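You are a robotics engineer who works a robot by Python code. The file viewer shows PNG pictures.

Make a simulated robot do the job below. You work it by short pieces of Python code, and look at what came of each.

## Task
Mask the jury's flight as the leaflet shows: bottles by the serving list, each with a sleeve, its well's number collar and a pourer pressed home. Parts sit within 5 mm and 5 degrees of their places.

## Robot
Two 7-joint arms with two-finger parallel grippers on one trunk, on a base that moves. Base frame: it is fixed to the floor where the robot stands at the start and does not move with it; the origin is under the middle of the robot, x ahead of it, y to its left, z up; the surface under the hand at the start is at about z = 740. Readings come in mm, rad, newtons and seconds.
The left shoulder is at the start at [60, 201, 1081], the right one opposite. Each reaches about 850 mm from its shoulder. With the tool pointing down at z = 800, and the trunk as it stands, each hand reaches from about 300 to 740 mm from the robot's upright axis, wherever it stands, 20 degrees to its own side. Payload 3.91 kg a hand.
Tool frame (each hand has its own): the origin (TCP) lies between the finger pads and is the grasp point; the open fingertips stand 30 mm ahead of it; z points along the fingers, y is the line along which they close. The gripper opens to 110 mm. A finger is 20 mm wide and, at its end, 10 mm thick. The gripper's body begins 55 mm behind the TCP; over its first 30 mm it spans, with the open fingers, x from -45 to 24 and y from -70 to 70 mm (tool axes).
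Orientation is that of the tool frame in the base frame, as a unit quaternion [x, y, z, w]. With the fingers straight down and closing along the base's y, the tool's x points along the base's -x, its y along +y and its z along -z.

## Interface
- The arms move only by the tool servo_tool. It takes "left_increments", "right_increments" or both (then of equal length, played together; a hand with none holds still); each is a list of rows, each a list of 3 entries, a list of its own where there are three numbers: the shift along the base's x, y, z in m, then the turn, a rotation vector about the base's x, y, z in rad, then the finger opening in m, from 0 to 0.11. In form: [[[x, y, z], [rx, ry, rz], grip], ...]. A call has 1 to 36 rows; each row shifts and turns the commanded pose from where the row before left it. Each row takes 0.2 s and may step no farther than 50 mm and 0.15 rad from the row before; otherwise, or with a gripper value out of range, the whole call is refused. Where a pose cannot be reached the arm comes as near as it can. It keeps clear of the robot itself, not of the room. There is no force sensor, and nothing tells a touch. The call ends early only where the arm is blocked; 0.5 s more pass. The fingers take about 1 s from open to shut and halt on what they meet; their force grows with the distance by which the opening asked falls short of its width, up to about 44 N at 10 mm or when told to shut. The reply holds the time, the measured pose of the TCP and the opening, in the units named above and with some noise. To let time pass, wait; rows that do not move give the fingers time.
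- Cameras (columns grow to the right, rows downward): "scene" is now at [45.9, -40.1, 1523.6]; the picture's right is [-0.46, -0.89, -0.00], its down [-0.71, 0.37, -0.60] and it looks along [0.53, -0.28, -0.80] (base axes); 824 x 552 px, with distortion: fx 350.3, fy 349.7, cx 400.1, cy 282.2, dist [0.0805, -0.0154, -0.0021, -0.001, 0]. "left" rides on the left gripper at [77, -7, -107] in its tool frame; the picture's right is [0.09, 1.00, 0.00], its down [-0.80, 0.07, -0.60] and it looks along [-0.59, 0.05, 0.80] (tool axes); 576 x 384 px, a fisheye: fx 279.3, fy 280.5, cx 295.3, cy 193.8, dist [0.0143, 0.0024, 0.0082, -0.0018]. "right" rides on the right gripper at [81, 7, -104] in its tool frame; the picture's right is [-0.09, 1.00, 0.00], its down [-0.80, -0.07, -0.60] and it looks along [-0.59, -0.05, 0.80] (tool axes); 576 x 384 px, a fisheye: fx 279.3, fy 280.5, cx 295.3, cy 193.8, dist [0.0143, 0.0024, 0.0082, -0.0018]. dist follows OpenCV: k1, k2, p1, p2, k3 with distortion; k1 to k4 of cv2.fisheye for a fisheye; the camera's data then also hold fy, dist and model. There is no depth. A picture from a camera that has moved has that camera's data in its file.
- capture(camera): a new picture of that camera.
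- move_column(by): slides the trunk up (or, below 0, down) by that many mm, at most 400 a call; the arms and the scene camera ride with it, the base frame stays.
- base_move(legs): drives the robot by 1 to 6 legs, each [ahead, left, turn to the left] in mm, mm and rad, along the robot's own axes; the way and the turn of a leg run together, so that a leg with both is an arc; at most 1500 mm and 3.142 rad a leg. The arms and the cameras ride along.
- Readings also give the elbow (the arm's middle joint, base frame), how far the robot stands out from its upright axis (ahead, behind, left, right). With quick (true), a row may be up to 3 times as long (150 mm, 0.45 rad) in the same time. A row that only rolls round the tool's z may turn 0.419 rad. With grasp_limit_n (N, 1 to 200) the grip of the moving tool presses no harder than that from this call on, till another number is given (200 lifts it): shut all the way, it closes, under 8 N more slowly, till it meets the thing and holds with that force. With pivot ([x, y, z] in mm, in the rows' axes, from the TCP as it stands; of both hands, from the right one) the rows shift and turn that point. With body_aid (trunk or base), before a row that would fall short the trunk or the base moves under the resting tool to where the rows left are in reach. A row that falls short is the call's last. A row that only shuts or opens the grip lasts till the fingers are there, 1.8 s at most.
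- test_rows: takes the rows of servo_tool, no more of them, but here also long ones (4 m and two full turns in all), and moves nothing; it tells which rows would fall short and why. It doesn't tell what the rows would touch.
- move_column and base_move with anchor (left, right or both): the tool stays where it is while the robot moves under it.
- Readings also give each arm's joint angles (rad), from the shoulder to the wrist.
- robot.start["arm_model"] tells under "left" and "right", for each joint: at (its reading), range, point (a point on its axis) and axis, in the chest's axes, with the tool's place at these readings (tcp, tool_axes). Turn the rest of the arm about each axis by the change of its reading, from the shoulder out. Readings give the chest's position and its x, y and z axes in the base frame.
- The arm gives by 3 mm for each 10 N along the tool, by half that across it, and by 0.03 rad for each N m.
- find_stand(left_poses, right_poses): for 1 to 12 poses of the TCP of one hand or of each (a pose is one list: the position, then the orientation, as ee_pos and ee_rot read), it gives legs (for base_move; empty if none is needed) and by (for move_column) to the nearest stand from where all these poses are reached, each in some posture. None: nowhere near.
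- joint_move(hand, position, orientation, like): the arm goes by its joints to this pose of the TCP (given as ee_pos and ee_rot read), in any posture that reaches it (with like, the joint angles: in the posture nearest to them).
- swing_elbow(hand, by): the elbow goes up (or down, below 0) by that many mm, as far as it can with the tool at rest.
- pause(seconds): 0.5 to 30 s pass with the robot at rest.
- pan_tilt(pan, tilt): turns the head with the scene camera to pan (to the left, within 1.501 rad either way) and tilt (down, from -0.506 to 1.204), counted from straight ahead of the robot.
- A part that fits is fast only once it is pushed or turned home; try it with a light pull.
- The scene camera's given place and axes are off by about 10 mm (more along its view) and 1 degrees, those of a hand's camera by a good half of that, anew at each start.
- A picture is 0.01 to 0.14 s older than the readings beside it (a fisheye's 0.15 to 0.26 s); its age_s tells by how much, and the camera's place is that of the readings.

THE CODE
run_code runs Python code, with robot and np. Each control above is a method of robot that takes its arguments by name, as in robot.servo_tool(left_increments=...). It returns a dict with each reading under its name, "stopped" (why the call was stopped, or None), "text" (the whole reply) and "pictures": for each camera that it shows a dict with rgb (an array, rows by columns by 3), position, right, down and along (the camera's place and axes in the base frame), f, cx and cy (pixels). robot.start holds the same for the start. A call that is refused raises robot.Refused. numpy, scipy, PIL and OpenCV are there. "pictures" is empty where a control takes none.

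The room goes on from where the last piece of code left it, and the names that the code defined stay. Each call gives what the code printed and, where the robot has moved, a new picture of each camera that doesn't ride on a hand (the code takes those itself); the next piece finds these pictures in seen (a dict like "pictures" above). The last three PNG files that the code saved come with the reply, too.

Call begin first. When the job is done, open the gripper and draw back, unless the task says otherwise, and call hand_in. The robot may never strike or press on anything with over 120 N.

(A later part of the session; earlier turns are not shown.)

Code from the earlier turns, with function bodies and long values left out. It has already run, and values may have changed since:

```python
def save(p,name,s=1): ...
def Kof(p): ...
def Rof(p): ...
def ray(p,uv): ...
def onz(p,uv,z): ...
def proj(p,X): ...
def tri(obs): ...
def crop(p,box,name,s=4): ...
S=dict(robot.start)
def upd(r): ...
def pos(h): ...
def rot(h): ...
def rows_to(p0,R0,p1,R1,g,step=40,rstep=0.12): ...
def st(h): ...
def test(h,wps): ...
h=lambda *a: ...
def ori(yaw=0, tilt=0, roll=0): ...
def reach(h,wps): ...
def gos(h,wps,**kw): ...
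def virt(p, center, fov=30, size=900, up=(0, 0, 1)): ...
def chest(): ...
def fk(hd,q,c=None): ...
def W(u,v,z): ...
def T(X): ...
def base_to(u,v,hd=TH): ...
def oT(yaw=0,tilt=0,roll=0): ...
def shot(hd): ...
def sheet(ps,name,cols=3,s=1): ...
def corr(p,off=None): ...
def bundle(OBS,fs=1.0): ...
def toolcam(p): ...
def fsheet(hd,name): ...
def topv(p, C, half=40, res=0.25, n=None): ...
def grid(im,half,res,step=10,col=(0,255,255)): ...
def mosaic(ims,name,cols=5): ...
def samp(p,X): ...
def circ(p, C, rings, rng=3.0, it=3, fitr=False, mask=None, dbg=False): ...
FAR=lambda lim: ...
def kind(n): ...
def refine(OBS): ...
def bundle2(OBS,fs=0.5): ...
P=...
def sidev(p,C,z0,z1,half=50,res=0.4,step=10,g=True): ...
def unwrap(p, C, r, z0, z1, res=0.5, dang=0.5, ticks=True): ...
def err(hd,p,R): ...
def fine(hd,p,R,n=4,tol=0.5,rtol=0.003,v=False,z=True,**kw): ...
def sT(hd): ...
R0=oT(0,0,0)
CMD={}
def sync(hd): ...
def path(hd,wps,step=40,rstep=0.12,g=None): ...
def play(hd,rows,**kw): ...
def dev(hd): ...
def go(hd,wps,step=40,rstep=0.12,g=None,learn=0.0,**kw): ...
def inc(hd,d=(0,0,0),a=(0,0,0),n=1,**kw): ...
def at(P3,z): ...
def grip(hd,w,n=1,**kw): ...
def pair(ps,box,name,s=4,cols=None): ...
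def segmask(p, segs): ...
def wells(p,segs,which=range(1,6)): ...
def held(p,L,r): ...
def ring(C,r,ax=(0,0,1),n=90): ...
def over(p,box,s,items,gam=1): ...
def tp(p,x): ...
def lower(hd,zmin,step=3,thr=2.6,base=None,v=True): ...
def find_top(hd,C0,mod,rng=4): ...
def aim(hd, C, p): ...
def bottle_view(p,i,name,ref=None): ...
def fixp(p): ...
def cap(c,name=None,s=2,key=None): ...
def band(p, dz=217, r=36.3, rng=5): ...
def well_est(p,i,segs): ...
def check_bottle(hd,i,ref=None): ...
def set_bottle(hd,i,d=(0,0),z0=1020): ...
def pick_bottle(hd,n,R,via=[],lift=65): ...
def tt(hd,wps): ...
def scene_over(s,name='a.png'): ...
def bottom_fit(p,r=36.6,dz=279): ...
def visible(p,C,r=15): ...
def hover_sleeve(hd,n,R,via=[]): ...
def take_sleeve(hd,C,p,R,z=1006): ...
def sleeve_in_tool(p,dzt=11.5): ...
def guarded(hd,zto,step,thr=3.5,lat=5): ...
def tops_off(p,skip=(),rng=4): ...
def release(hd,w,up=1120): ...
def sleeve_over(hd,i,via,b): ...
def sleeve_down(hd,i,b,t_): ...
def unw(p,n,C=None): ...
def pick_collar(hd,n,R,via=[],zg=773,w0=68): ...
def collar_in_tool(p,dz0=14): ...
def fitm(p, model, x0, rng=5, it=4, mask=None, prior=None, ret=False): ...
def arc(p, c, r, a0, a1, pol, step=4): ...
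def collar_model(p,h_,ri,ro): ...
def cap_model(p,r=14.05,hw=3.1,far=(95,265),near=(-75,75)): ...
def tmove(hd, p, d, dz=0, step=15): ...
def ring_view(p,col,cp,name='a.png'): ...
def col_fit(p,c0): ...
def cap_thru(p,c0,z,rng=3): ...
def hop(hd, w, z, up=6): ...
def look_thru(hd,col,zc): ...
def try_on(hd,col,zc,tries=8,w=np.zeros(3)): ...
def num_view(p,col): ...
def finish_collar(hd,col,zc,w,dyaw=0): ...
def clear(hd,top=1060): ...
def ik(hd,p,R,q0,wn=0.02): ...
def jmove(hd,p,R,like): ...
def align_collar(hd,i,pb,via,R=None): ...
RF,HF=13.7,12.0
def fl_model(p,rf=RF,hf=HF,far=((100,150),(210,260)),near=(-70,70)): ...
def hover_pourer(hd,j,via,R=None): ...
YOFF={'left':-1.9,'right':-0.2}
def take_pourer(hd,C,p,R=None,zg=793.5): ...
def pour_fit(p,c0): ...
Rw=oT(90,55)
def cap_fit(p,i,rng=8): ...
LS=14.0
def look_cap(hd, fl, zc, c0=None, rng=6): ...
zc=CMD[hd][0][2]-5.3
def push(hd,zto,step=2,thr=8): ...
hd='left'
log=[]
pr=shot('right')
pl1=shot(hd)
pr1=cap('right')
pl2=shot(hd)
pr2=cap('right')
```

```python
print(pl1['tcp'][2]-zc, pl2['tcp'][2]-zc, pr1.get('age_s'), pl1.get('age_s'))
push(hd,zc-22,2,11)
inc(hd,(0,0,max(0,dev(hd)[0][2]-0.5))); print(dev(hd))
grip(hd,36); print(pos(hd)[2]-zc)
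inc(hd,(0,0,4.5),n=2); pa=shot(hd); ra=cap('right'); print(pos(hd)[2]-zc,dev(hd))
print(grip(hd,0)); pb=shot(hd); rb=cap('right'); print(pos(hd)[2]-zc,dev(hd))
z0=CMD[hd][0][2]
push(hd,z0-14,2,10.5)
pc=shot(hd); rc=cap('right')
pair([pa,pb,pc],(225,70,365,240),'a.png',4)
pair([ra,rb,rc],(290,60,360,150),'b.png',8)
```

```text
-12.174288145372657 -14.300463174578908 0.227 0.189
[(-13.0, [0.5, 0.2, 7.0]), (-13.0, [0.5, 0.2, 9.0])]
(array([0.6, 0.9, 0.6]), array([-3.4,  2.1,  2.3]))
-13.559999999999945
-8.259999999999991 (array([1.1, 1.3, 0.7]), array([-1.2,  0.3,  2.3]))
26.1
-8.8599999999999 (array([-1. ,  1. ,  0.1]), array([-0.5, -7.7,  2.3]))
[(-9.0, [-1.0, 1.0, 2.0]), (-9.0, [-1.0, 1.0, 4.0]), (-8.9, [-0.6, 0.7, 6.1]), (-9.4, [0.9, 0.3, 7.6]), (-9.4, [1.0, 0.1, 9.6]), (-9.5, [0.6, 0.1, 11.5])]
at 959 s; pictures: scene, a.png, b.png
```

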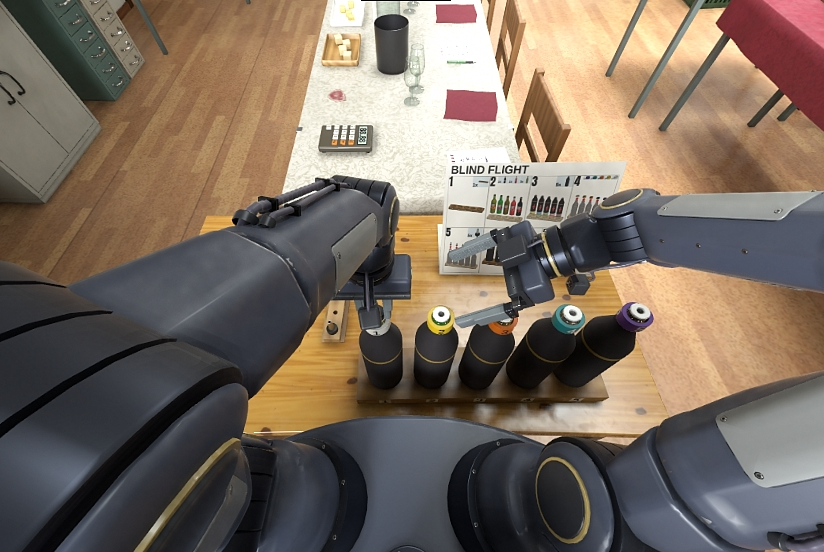

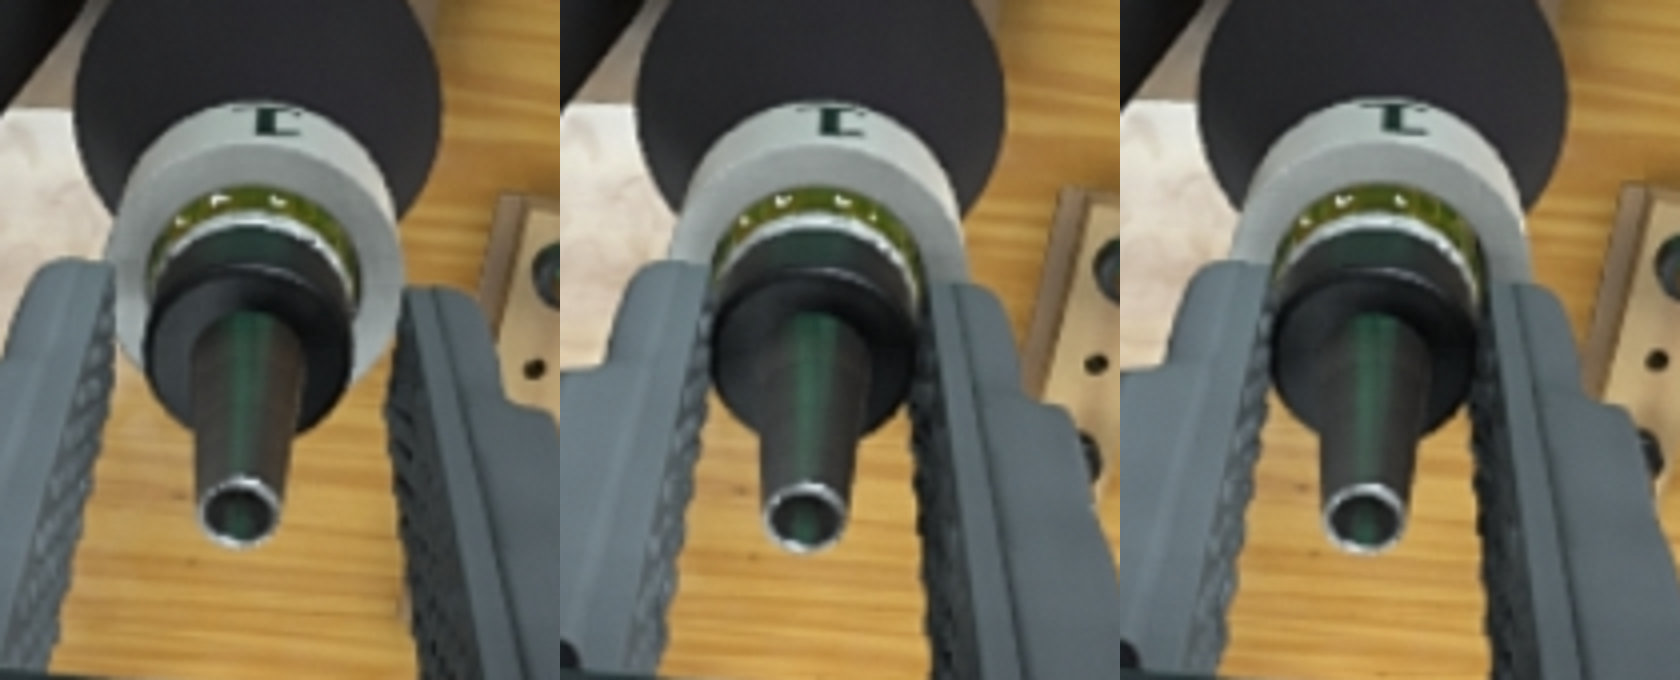

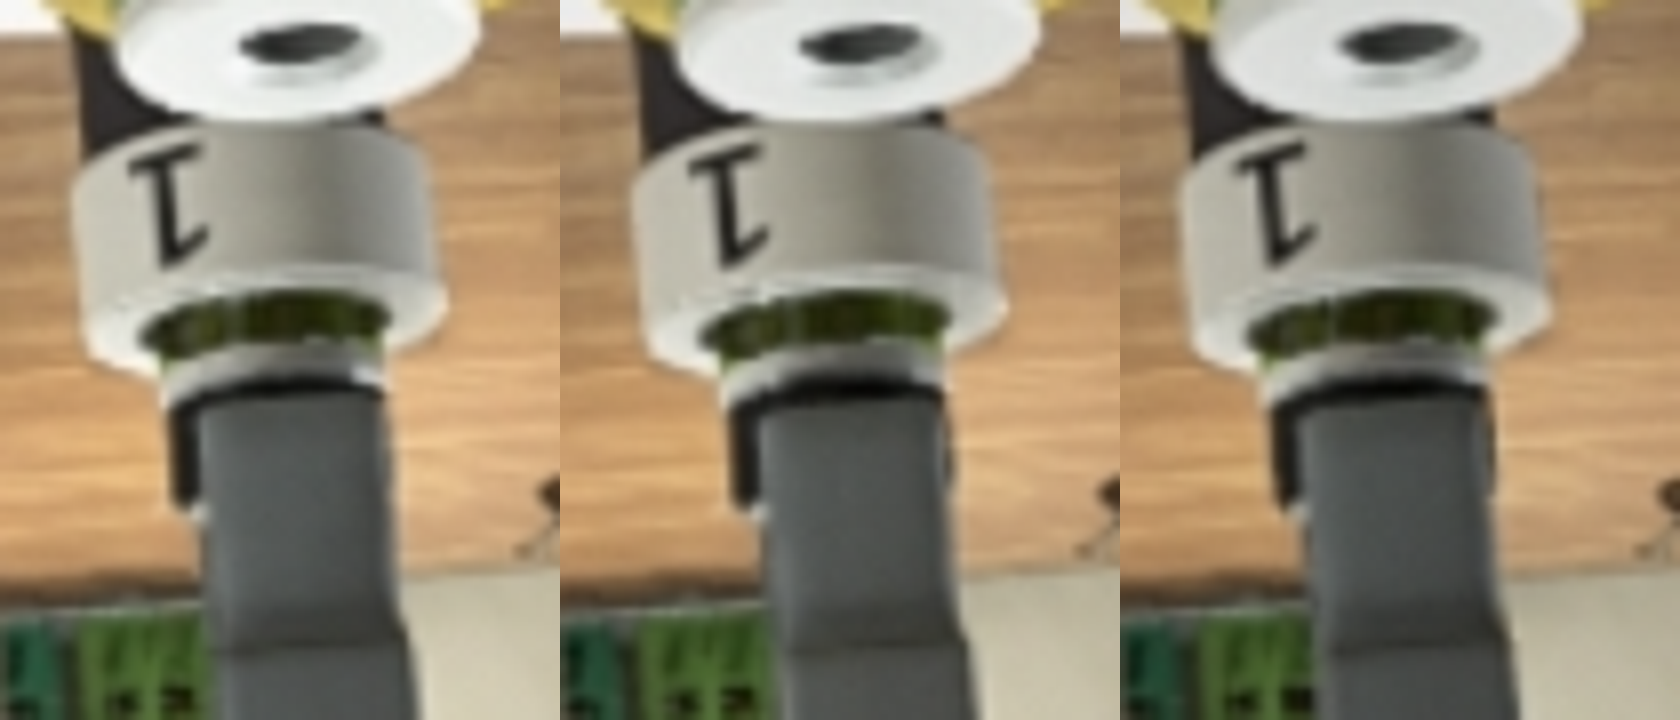

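```python
ps=[];rs=[]
zs=pc['tcp'][2]; print('seated',zs-zc)
go(hd,[(at(CMD[hd][0],zs-2),None)],step=4)
for dz in (0,1,2,3):
    go(hd,[(at(CMD[hd][0],zs+dz),None)],step=4); p=shot(hd); r=cap('right'); ps.append(p); rs.append(r)
    print(dz, round(p['tcp'][2]-zs,2), round(pos(hd)[2]-zs,2), np.round(T(p['tcp']-CMD[hd][0]),2))
pair([pc]+ps[1:],(245,70,345,240),'a.png',4)
pair([rc]+rs[1:],(295,60,350,150),'b.png',8)
```

```text
seated -10.27091447900716
0 0.06 0.81 [ 0.6 -0.6  0.1]
1 0.02 0.81 [ 0.6 -0.6 -1. ]
2 0.14 0.91 [-0.3  1.  -1.9]
3 0.82 2.21 [ 0.4  0.9 -2.2]
at 964 s; pictures: scene, a.png, b.png
```

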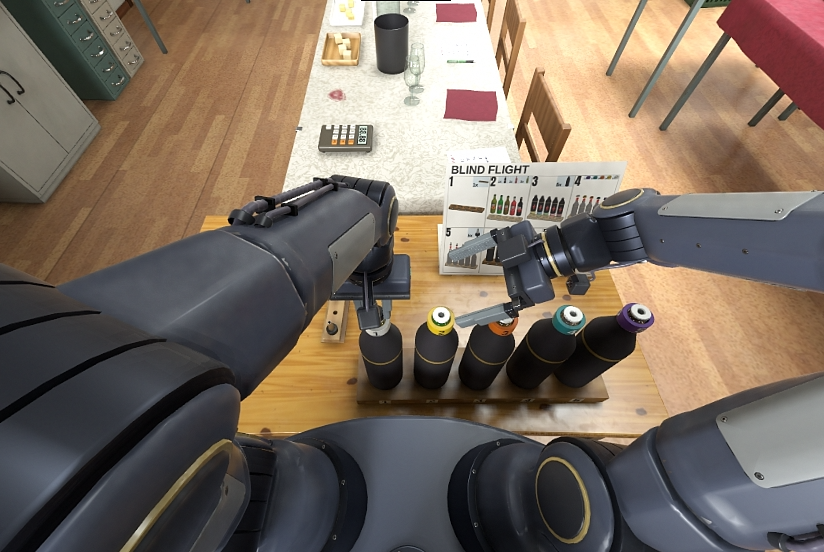

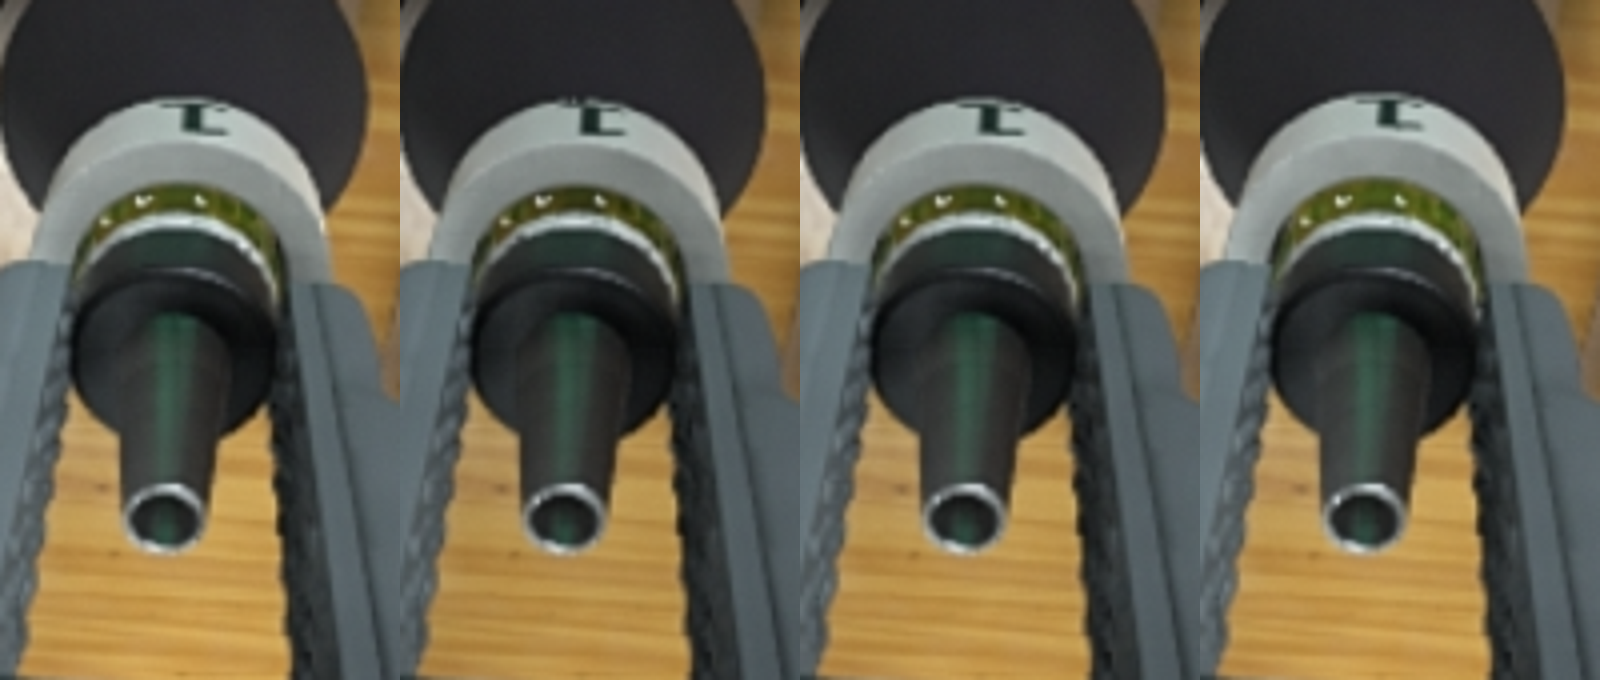

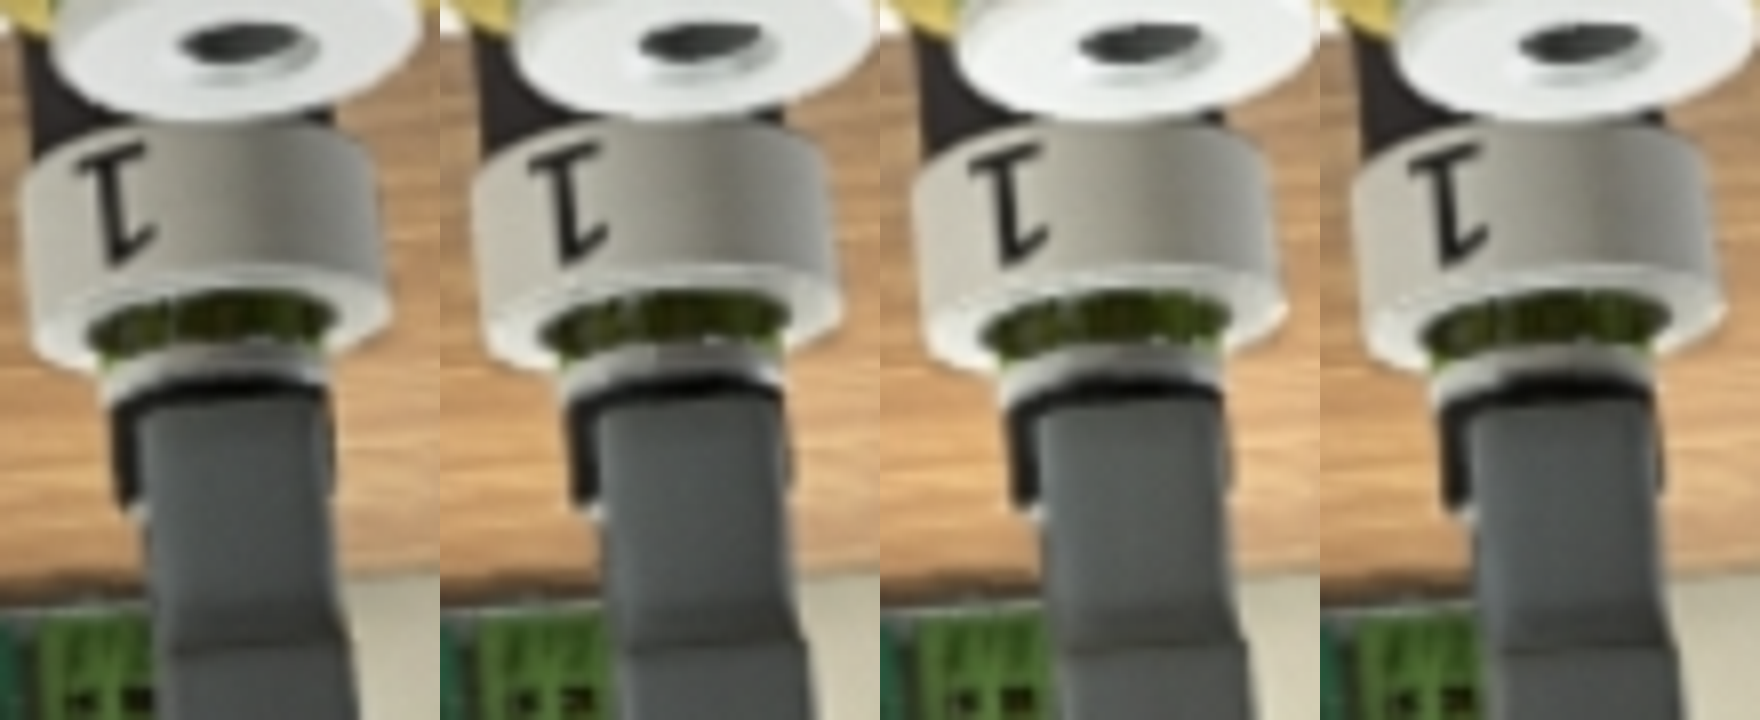

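```python
push(hd,zs-10.5,2.5,12)
p=shot(hd); print(p['tcp'][2]-zs)
go(hd,[(at(CMD[hd][0],zs-0.5),None)],step=4)
grip(hd,33); grip(hd,50)
gos(hd,[(at(CMD[hd][0],1150),None)],step=20)
p=shot(hd); r=cap('right')
crop(r,(290,50,370,160),'b.png',8) if False else pair([r],(290,50,370,160),'b.png',8)
save(p,'a.png',2)
```

```text
[(-9.5, [0.4, 0.9, 0.3]), (-9.0, [0.5, 0.9, 3.3]), (-9.0, [0.5, 0.9, 5.8]), (-9.0, [0.5, 0.9, 8.3]), (-9.0, [0.6, 0.7, 10.8]), (-9.0, [0.6, 0.7, 11.8])]
1.556144861706116
at 971 s; pictures: scene, b.png, a.png
```

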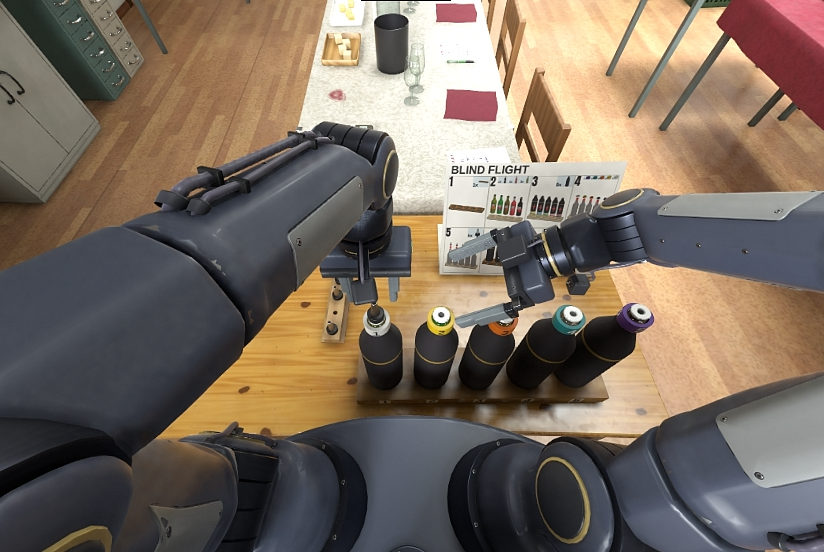

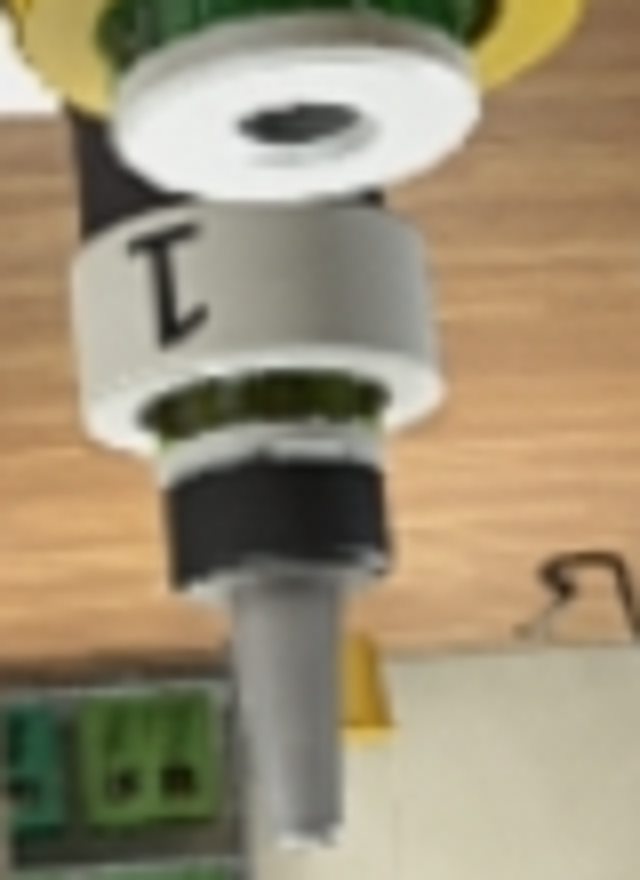

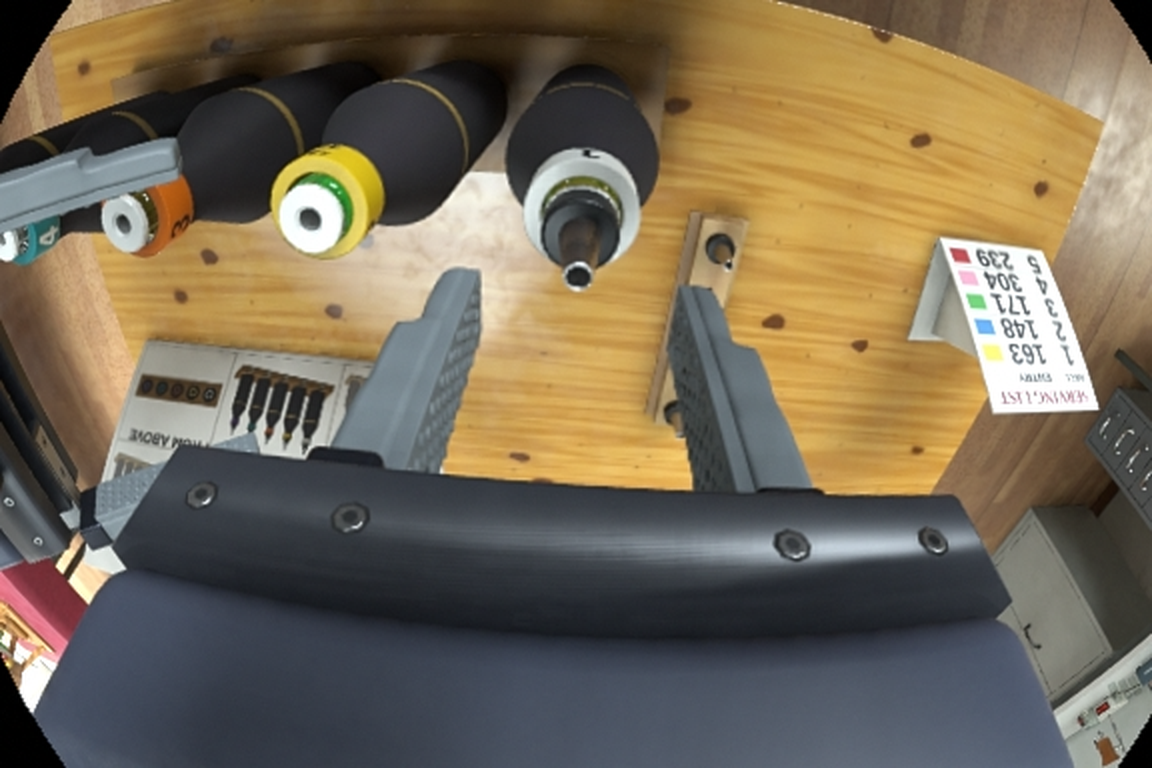

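```python
def prof(p,c0=288,c1=297,r0=88,r1=135):
    a=p['rgb'][r0:r1,c0:c1].astype(float).mean(1)
    return a
def edges(p,c0=288,c1=297):
    b=p['rgb'][:,c0:c1,2].astype(float).mean(1)
    g=np.gradient(b); out=[]
    for k in range(85,135):
        if abs(g[k])>14 and abs(g[k])>=abs(g[k-1]) and abs(g[k])>abs(g[k+1]):
            s=np.sign(g[k]); y0,y1,y2=s*g[k-1],s*g[k],s*g[k+1]; out.append((round(k+0.5*(y0-y2)/(y0-2*y1+y2),2),int(s)))
    return out
for n,p in [('1st raised',pl1),('1st pressed',pl2),('open',pa),('regrip',pb),('pressed',pc)]+[('pull%d'%k,q) for k,q in enumerate(ps)]:
    print(n,edges(p))
gos('right',[(W(500,-330,1200),Rw)],step=20)
gos('right',[(W(560,-560,1230),oT(45,25)),(W(540,-690,1230),R0)])
print(T(pos('right')),clear('right'),S['right_joint angles'])
```

```text
1st raised [(np.float64(94.93), 1), (np.float64(96.88), -1), (np.float64(103.79), 1), (np.float64(106.28), -1), (np.float64(116.69), -1), (np.float64(119.27), 1), (np.float64(120.99), -1), (np.float64(123.48), 1), (np.float64(128.52), -1)]
1st pressed [(np.float64(96.06), 1), (np.float64(98.09), -1), (np.float64(105.75), 1), (np.float64(108.31), -1), (np.float64(118.64), -1), (np.float64(125.68), 1), (np.float64(129.56), -1)]
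open [(np.float64(94.86), 1), (np.float64(98.17), 1), (np.float64(103.54), 1), (np.float64(106.06), -1), (np.float64(116.15), -1), (np.float64(118.98), 1), (np.float64(123.29), 1), (np.float64(126.4), -1)]
regrip [(np.float64(94.85), 1), (np.float64(103.57), 1), (np.float64(106.18), -1), (np.float64(116.2), -1), (np.float64(118.92), 1), (np.float64(123.23), 1), (np.float64(126.75), -1)]
pressed [(np.float64(93.83), 1), (np.float64(97.14), 1), (np.float64(102.79), 1), (np.float64(105.38), -1), (np.float64(115.42), -1), (np.float64(123.21), 1), (np.float64(126.68), -1)]
pull0 [(np.float64(94.01), 1), (np.float64(103.34), 1), (np.float64(105.86), -1), (np.float64(115.92), -1), (np.float64(123.2), 1), (np.float64(126.67), -1)]
pull1 [(np.float64(94.63), 1), (np.float64(103.38), 1), (np.float64(105.96), -1), (np.float64(116.02), -1), (np.float64(123.21), 1), (np.float64(126.66), -1)]
pull2 [(np.float64(93.93), 1), (np.float64(103.26), 1), (np.float64(105.76), -1), (np.float64(115.86), -1), (np.float64(123.2), 1), (np.float64(126.66), -1)]
pull3 [(np.float64(92.72), 1), (np.float64(96.07), 1), (np.float64(101.46), 1), (np.float64(104.28), -1), (np.float64(114.18), -1), (np.float64(118.5), 1), (np.float64(123.22), 1), (np.float64(126.67), -1)]
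[ 540.2 -691.8 1229.6] 273 [0.305, 0.278, -0.408, 1.098, -0.159, 1.562, -0.703]
at 976 s; pictures: scene
```

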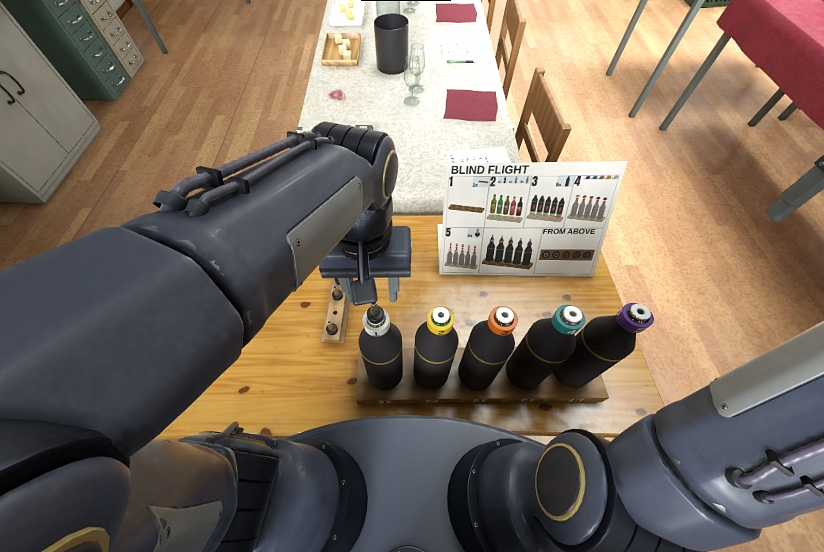

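```python
hd='left'
C,p,x=hover_pourer(hd,3,[(W(475,-95,1180),R0),(W(681,30,1180),R0)])
print(T(C),S['left_joint angles'])
pair([p],(215,20,375,240),'a.png',4)
```

```text
flange [-0.5 -2.2 74.7] expected [ 0.1 -1.1 77.4] 0.14 62 clear 197
[682.2  29.3 774.7] [-0.45, 1.211, -0.752, 1.51, 0.585, 0.665, -0.374]
at 981 s; pictures: scene, a.png
```

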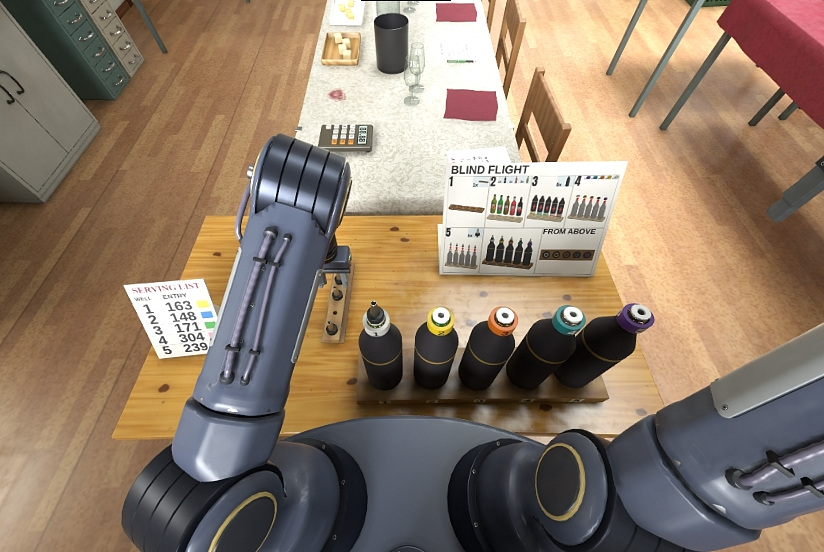

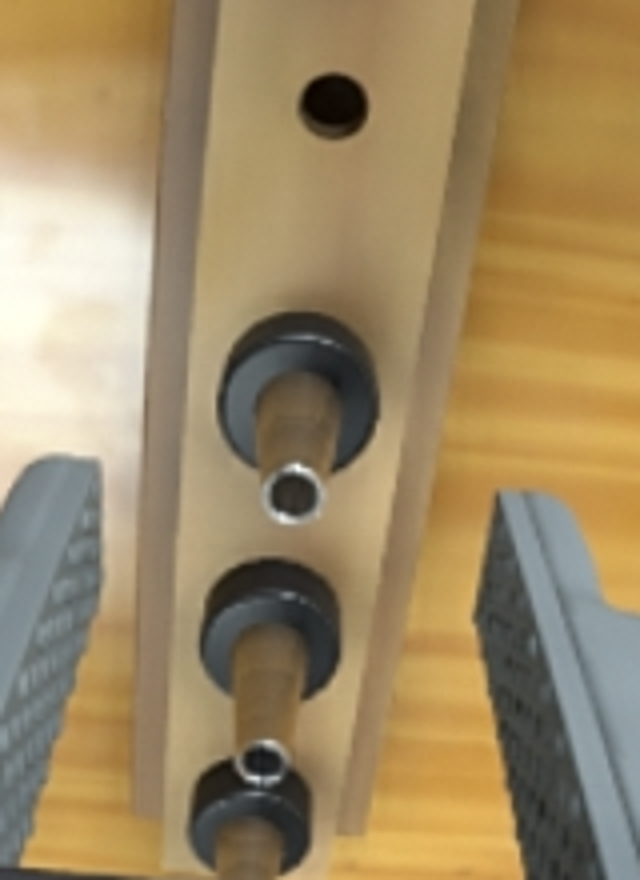

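```python
pa,pb=take_pourer(hd,C,p,zg=797)
fl,e,ni=pour_fit(pb,np.array([-0.5,YOFF[hd],22.3])); print(fl,e,ni)
```

```text
second look [ 0.2 -2.4 38.2] 0.09 62 z top 772.7497037338829
(array([0.8, 1. , 0.8]), array([ 4.2, -1.6, -2.4])) 179
width 26.4
(array([ 0.1, -0.2,  0.8]), array([-6.2,  1.4, -4.4]))
(array([-0.6, -0. ,  1.4]), array([-6. , -0.6, -6.4]))
[-0.1 -2.  24.2] 0.09 42
at 989 s; pictures: scene, a.png
```

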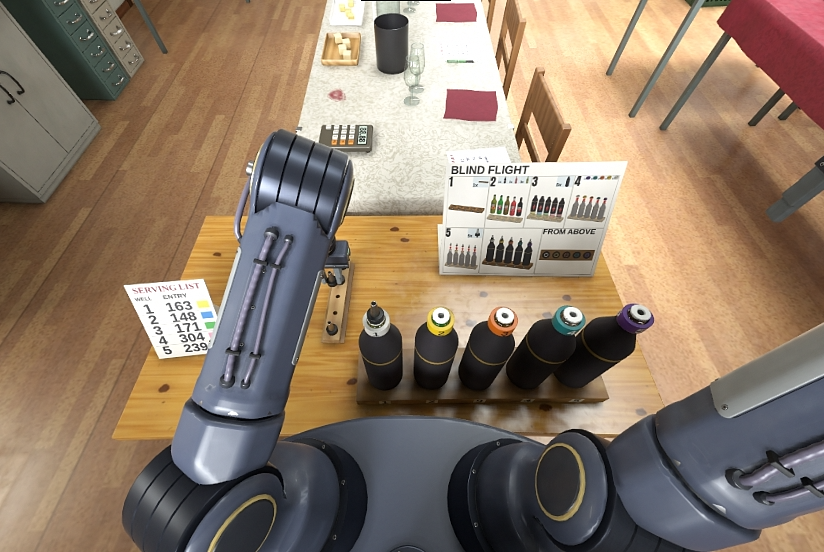

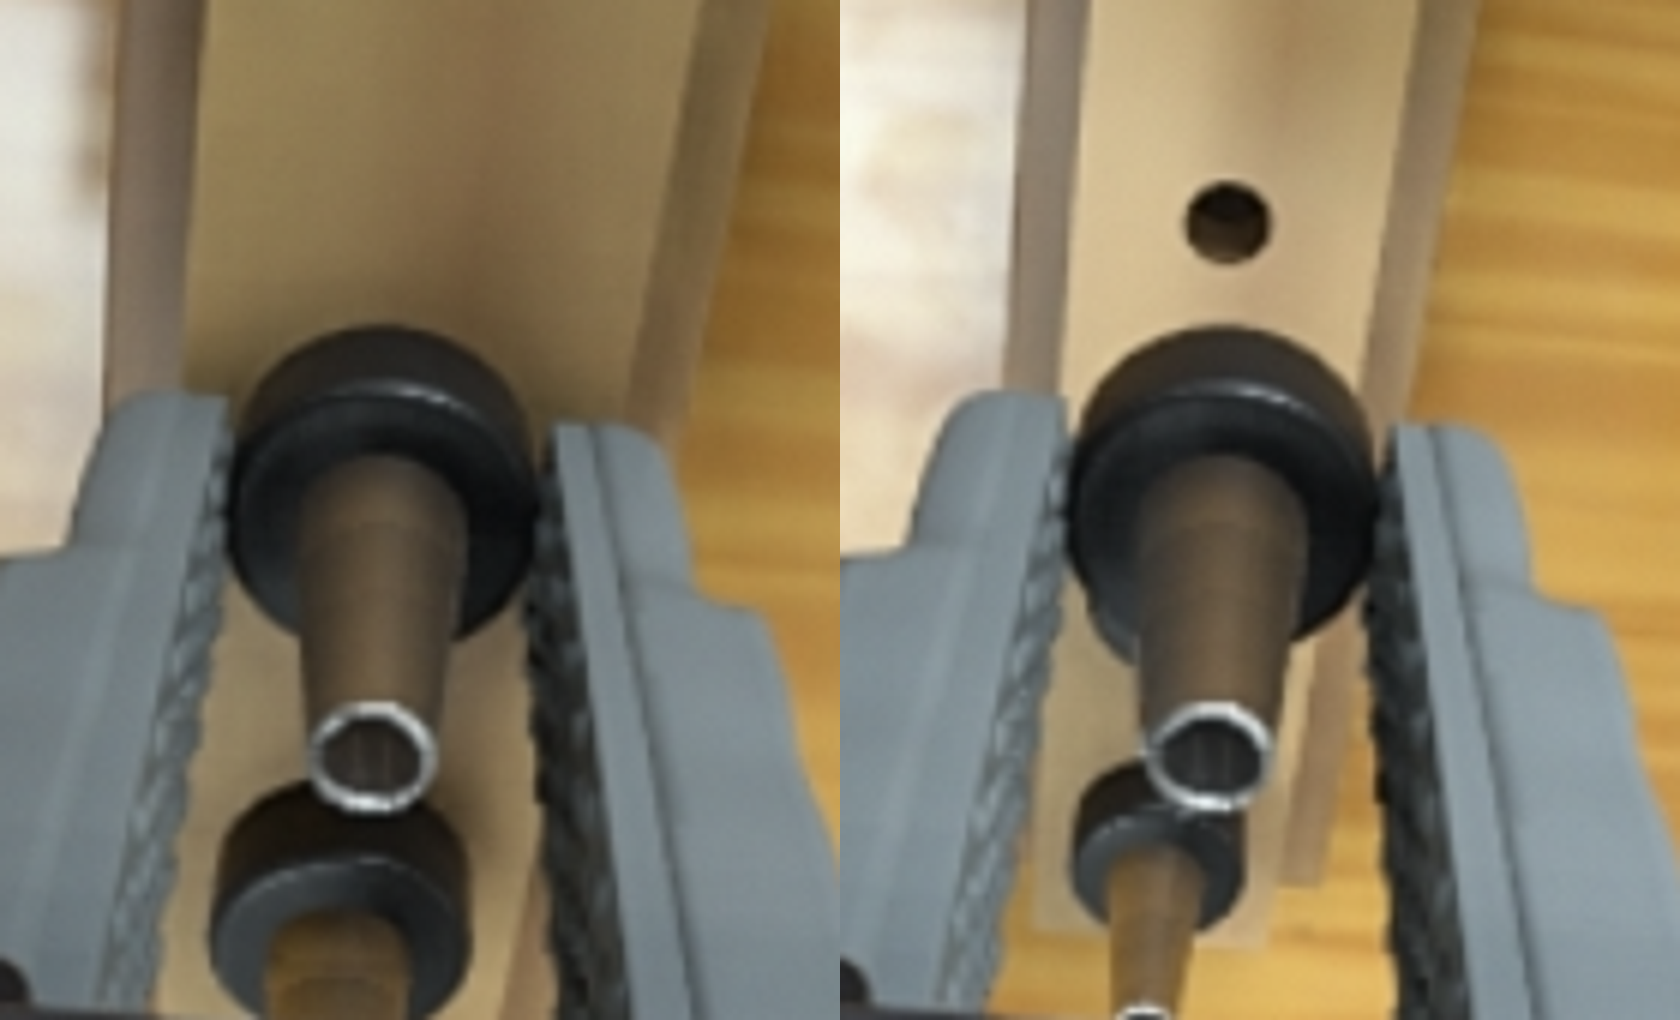

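```python
def carry_pourer(hd,i,fl,R=None,via=[]):
    R=R or R0
    t=P['t%d'%i]+W(45,0,0)
    gos(hd,[(at(CMD[hd][0],1185),R)]+via+[(at(t+W(40,0,0),1185),R),(at(t,1155),R)],learn=0.3)
    gos(hd,[(at(t,1125),R)],step=15,learn=0.4)
    pl=shot(hd); x,e,ni,c0=cap_fit(pl,i); print('cap',x,'expected',c0,e,ni,'clear',clear(hd),S[hd+'_joint angles'],'cap at',T(tp(pl,x)))
    return pl,x
i=2
pl,x=carry_pourer(hd,i,fl)
pair([pl],(215,0,375,240),'a.png',4)
```

```text
cap [44.5 -1.  67.6] expected [44.  -1.9 68.7] 0.19 73 clear 145 [-1.478, 0.85, -1.056, 1.655, 0.443, 1.225, 0.339] cap at [ 470.  -208.1 1058.4]
at 994 s; pictures: scene, a.png
```

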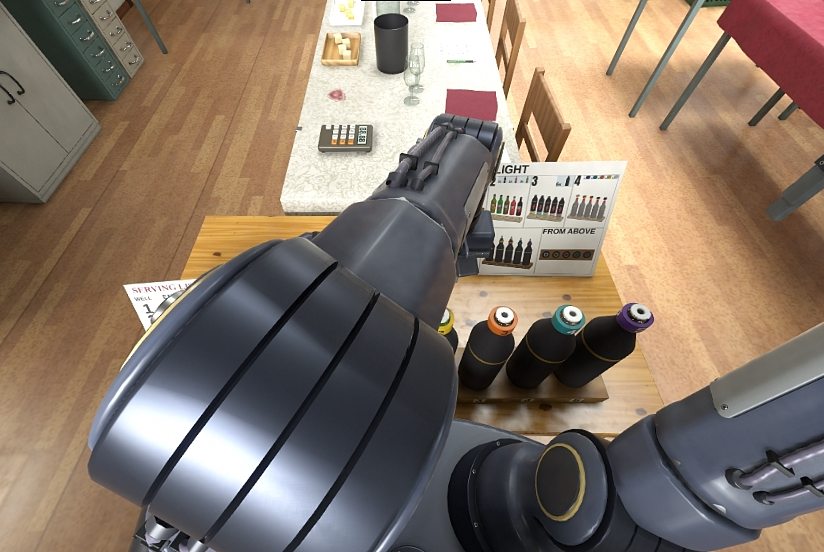

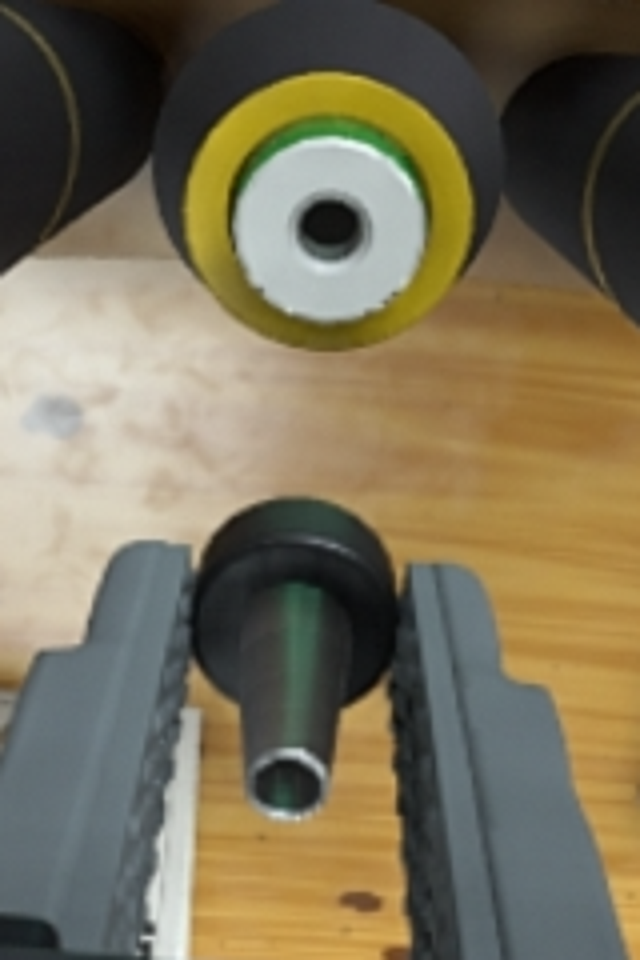

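```python
def align_pourer(hd,pl,x,fl,n=3):
    global zc
    zc=1057.3+fl[2]+HF+LS
    tmove(hd,pl,x[:2]-fl[:2]); est=[]; w=np.zeros(3); ps=[]
    for k in range(n):
        hop(hd,w,zc+3,up=4); d,p,e,ni=look_cap(hd,fl,zc); ps.append(p)
        est.append(CMD[hd][0]+p['R'].apply([d[0],d[1],0])); w=np.mean(est,0)-CMD[hd][0]
        print(np.round(d,2),e,ni,T(est[-1])[:2])
    pair(ps,(225,70,365,240),'a.png',4)
    return w
w=align_pourer(hd,pl,x,fl); print(zc,w)
```

```text
[1.4 0.7] 0.16 36 [ 469.5 -206.8]
[-1.2  0.3] 0.25 35 [ 470.7 -206.5]
[0.8 0.5] 0.24 37 [ 469.3 -206.2]
1107.5484705014353 [-0.2  0.2  0. ]
at 1001 s; pictures: scene, a.png
```

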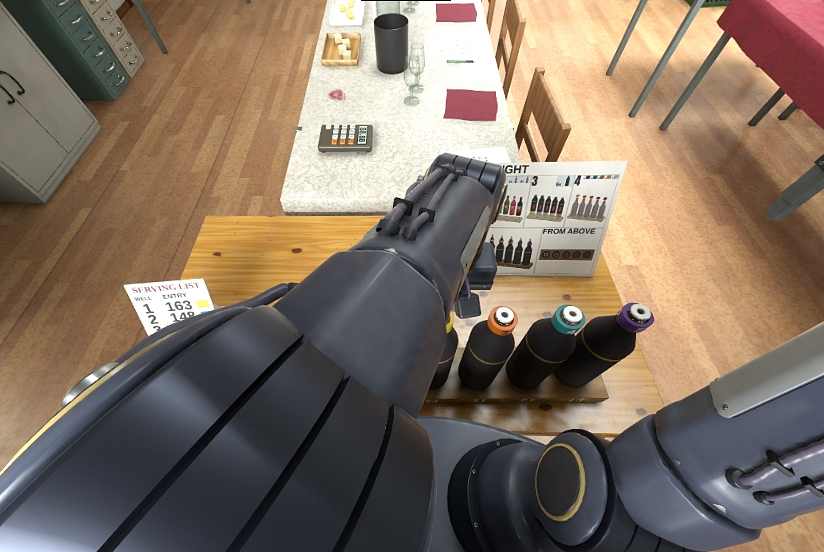

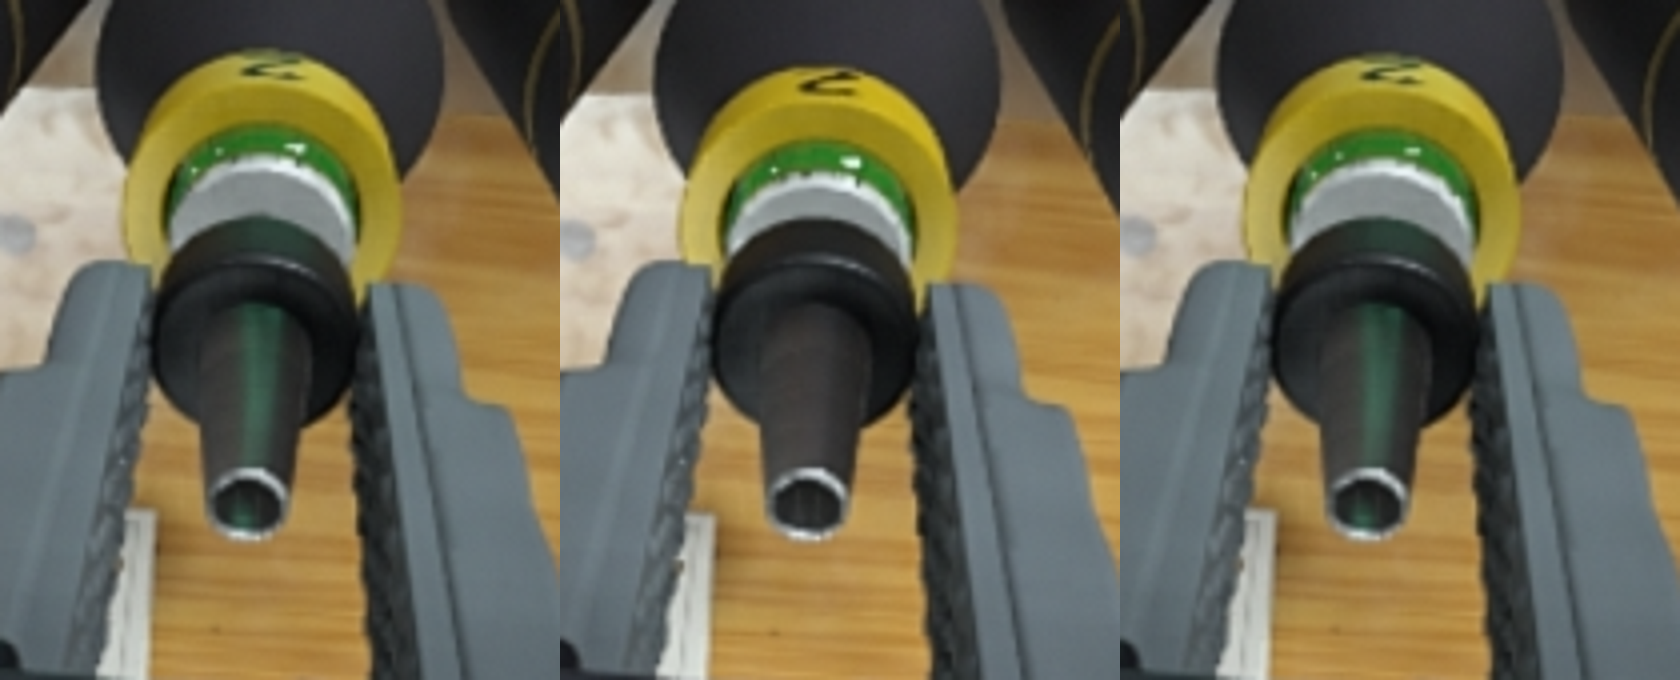

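```python
hop(hd,w,zc+2,up=3); push(hd,zc-22,2,4.5)
p1=shot(hd); pair([p1],(225,70,365,240),'a.png',5); print(edges(p1),S[hd+'_width'])
```

```text
[(1.2, [0.8, -0.3, 1.2]), (0.6, [0.6, -1.4, 2.6]), (-1.4, [1.5, -0.5, 2.6]), (-5.7, [0.6, 0.5, 0.3]), (-5.7, [-1.1, -0.3, 2.3]), (-8.6, [-0.1, -0.1, 1.4]), (-10.8, [0.4, -0.5, 1.2]), (-12.9, [-1.7, -0.6, 1.1]), (-14.3, [-1.3, -0.9, 1.7]), (-14.3, [-1.4, -1.2, 3.7]), (-13.4, [0.5, -0.9, 6.6])]
[(np.float64(95.74), 1), (np.float64(97.53), -1), (np.float64(101.43), -1), (np.float64(120.85), 1), (np.float64(124.44), -1), (np.float64(133.59), 1)] 26.4
at 1010 s; pictures: scene, a.png
```

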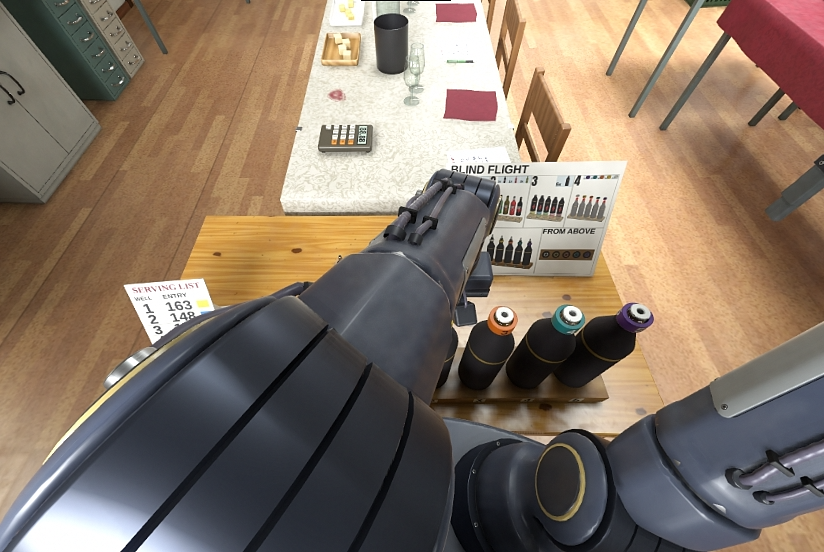

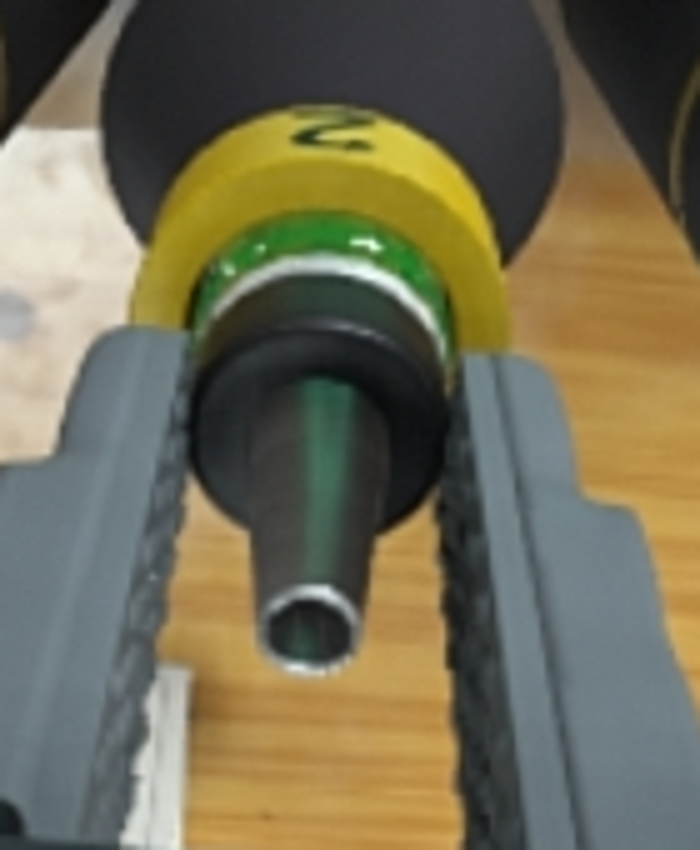

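```python
def edg(p,c0=288,c1=297,r0=85,r1=135,thr=14):
    b=p['rgb'][:,c0:c1].astype(float).min(2).mean(1); g=np.gradient(b); out=[]
    for k in range(r0,r1):
        if abs(g[k])>thr and abs(g[k])>=abs(g[k-1]) and abs(g[k])>abs(g[k+1]):
            s=np.sign(g[k]); y0,y1,y2=s*g[k-1],s*g[k],s*g[k+1]; out.append('%s%.2f'%('+' if s>0 else '-',k+0.5*(y0-y2)/(y0-2*y1+y2)))
    return ' '.join(out)
def press_pull(hd,zs,lift=3.5,press=11):
    push(hd,zs-press,2.5,13); a=shot(hd)
    go(hd,[(at(CMD[hd][0],zs-1),None)],step=4); b=shot(hd)
    go(hd,[(at(CMD[hd][0],zs+lift),None)],step=2); c=shot(hd); print('pull',dev(hd))
    for q in (a,b,c): print(round(q['tcp'][2]-zs,1),edg(q))
    pair([a,b,c],(235,70,355,200),'a.png',5); return a,b,c
zs=zc-14
a,b,c=press_pull(hd,zs)
```

```text
[(-13.5, [0.6, -1.1, 9.0]), (-13.5, [0.3, -1.2, 11.5])]
pull (array([-0.3, -0.7,  1.8]), array([-1.4, -2.1, -0.6]))
0.8 +95.76 +99.29 +120.82 -124.49 +133.59
-0.3 +91.68 -98.41 -102.66 +120.81 -124.44 +133.68
5.0 +94.42 -96.16 +98.01 -100.00 +118.37 -123.18 +133.66
at 1014 s; pictures: scene, a.png
```

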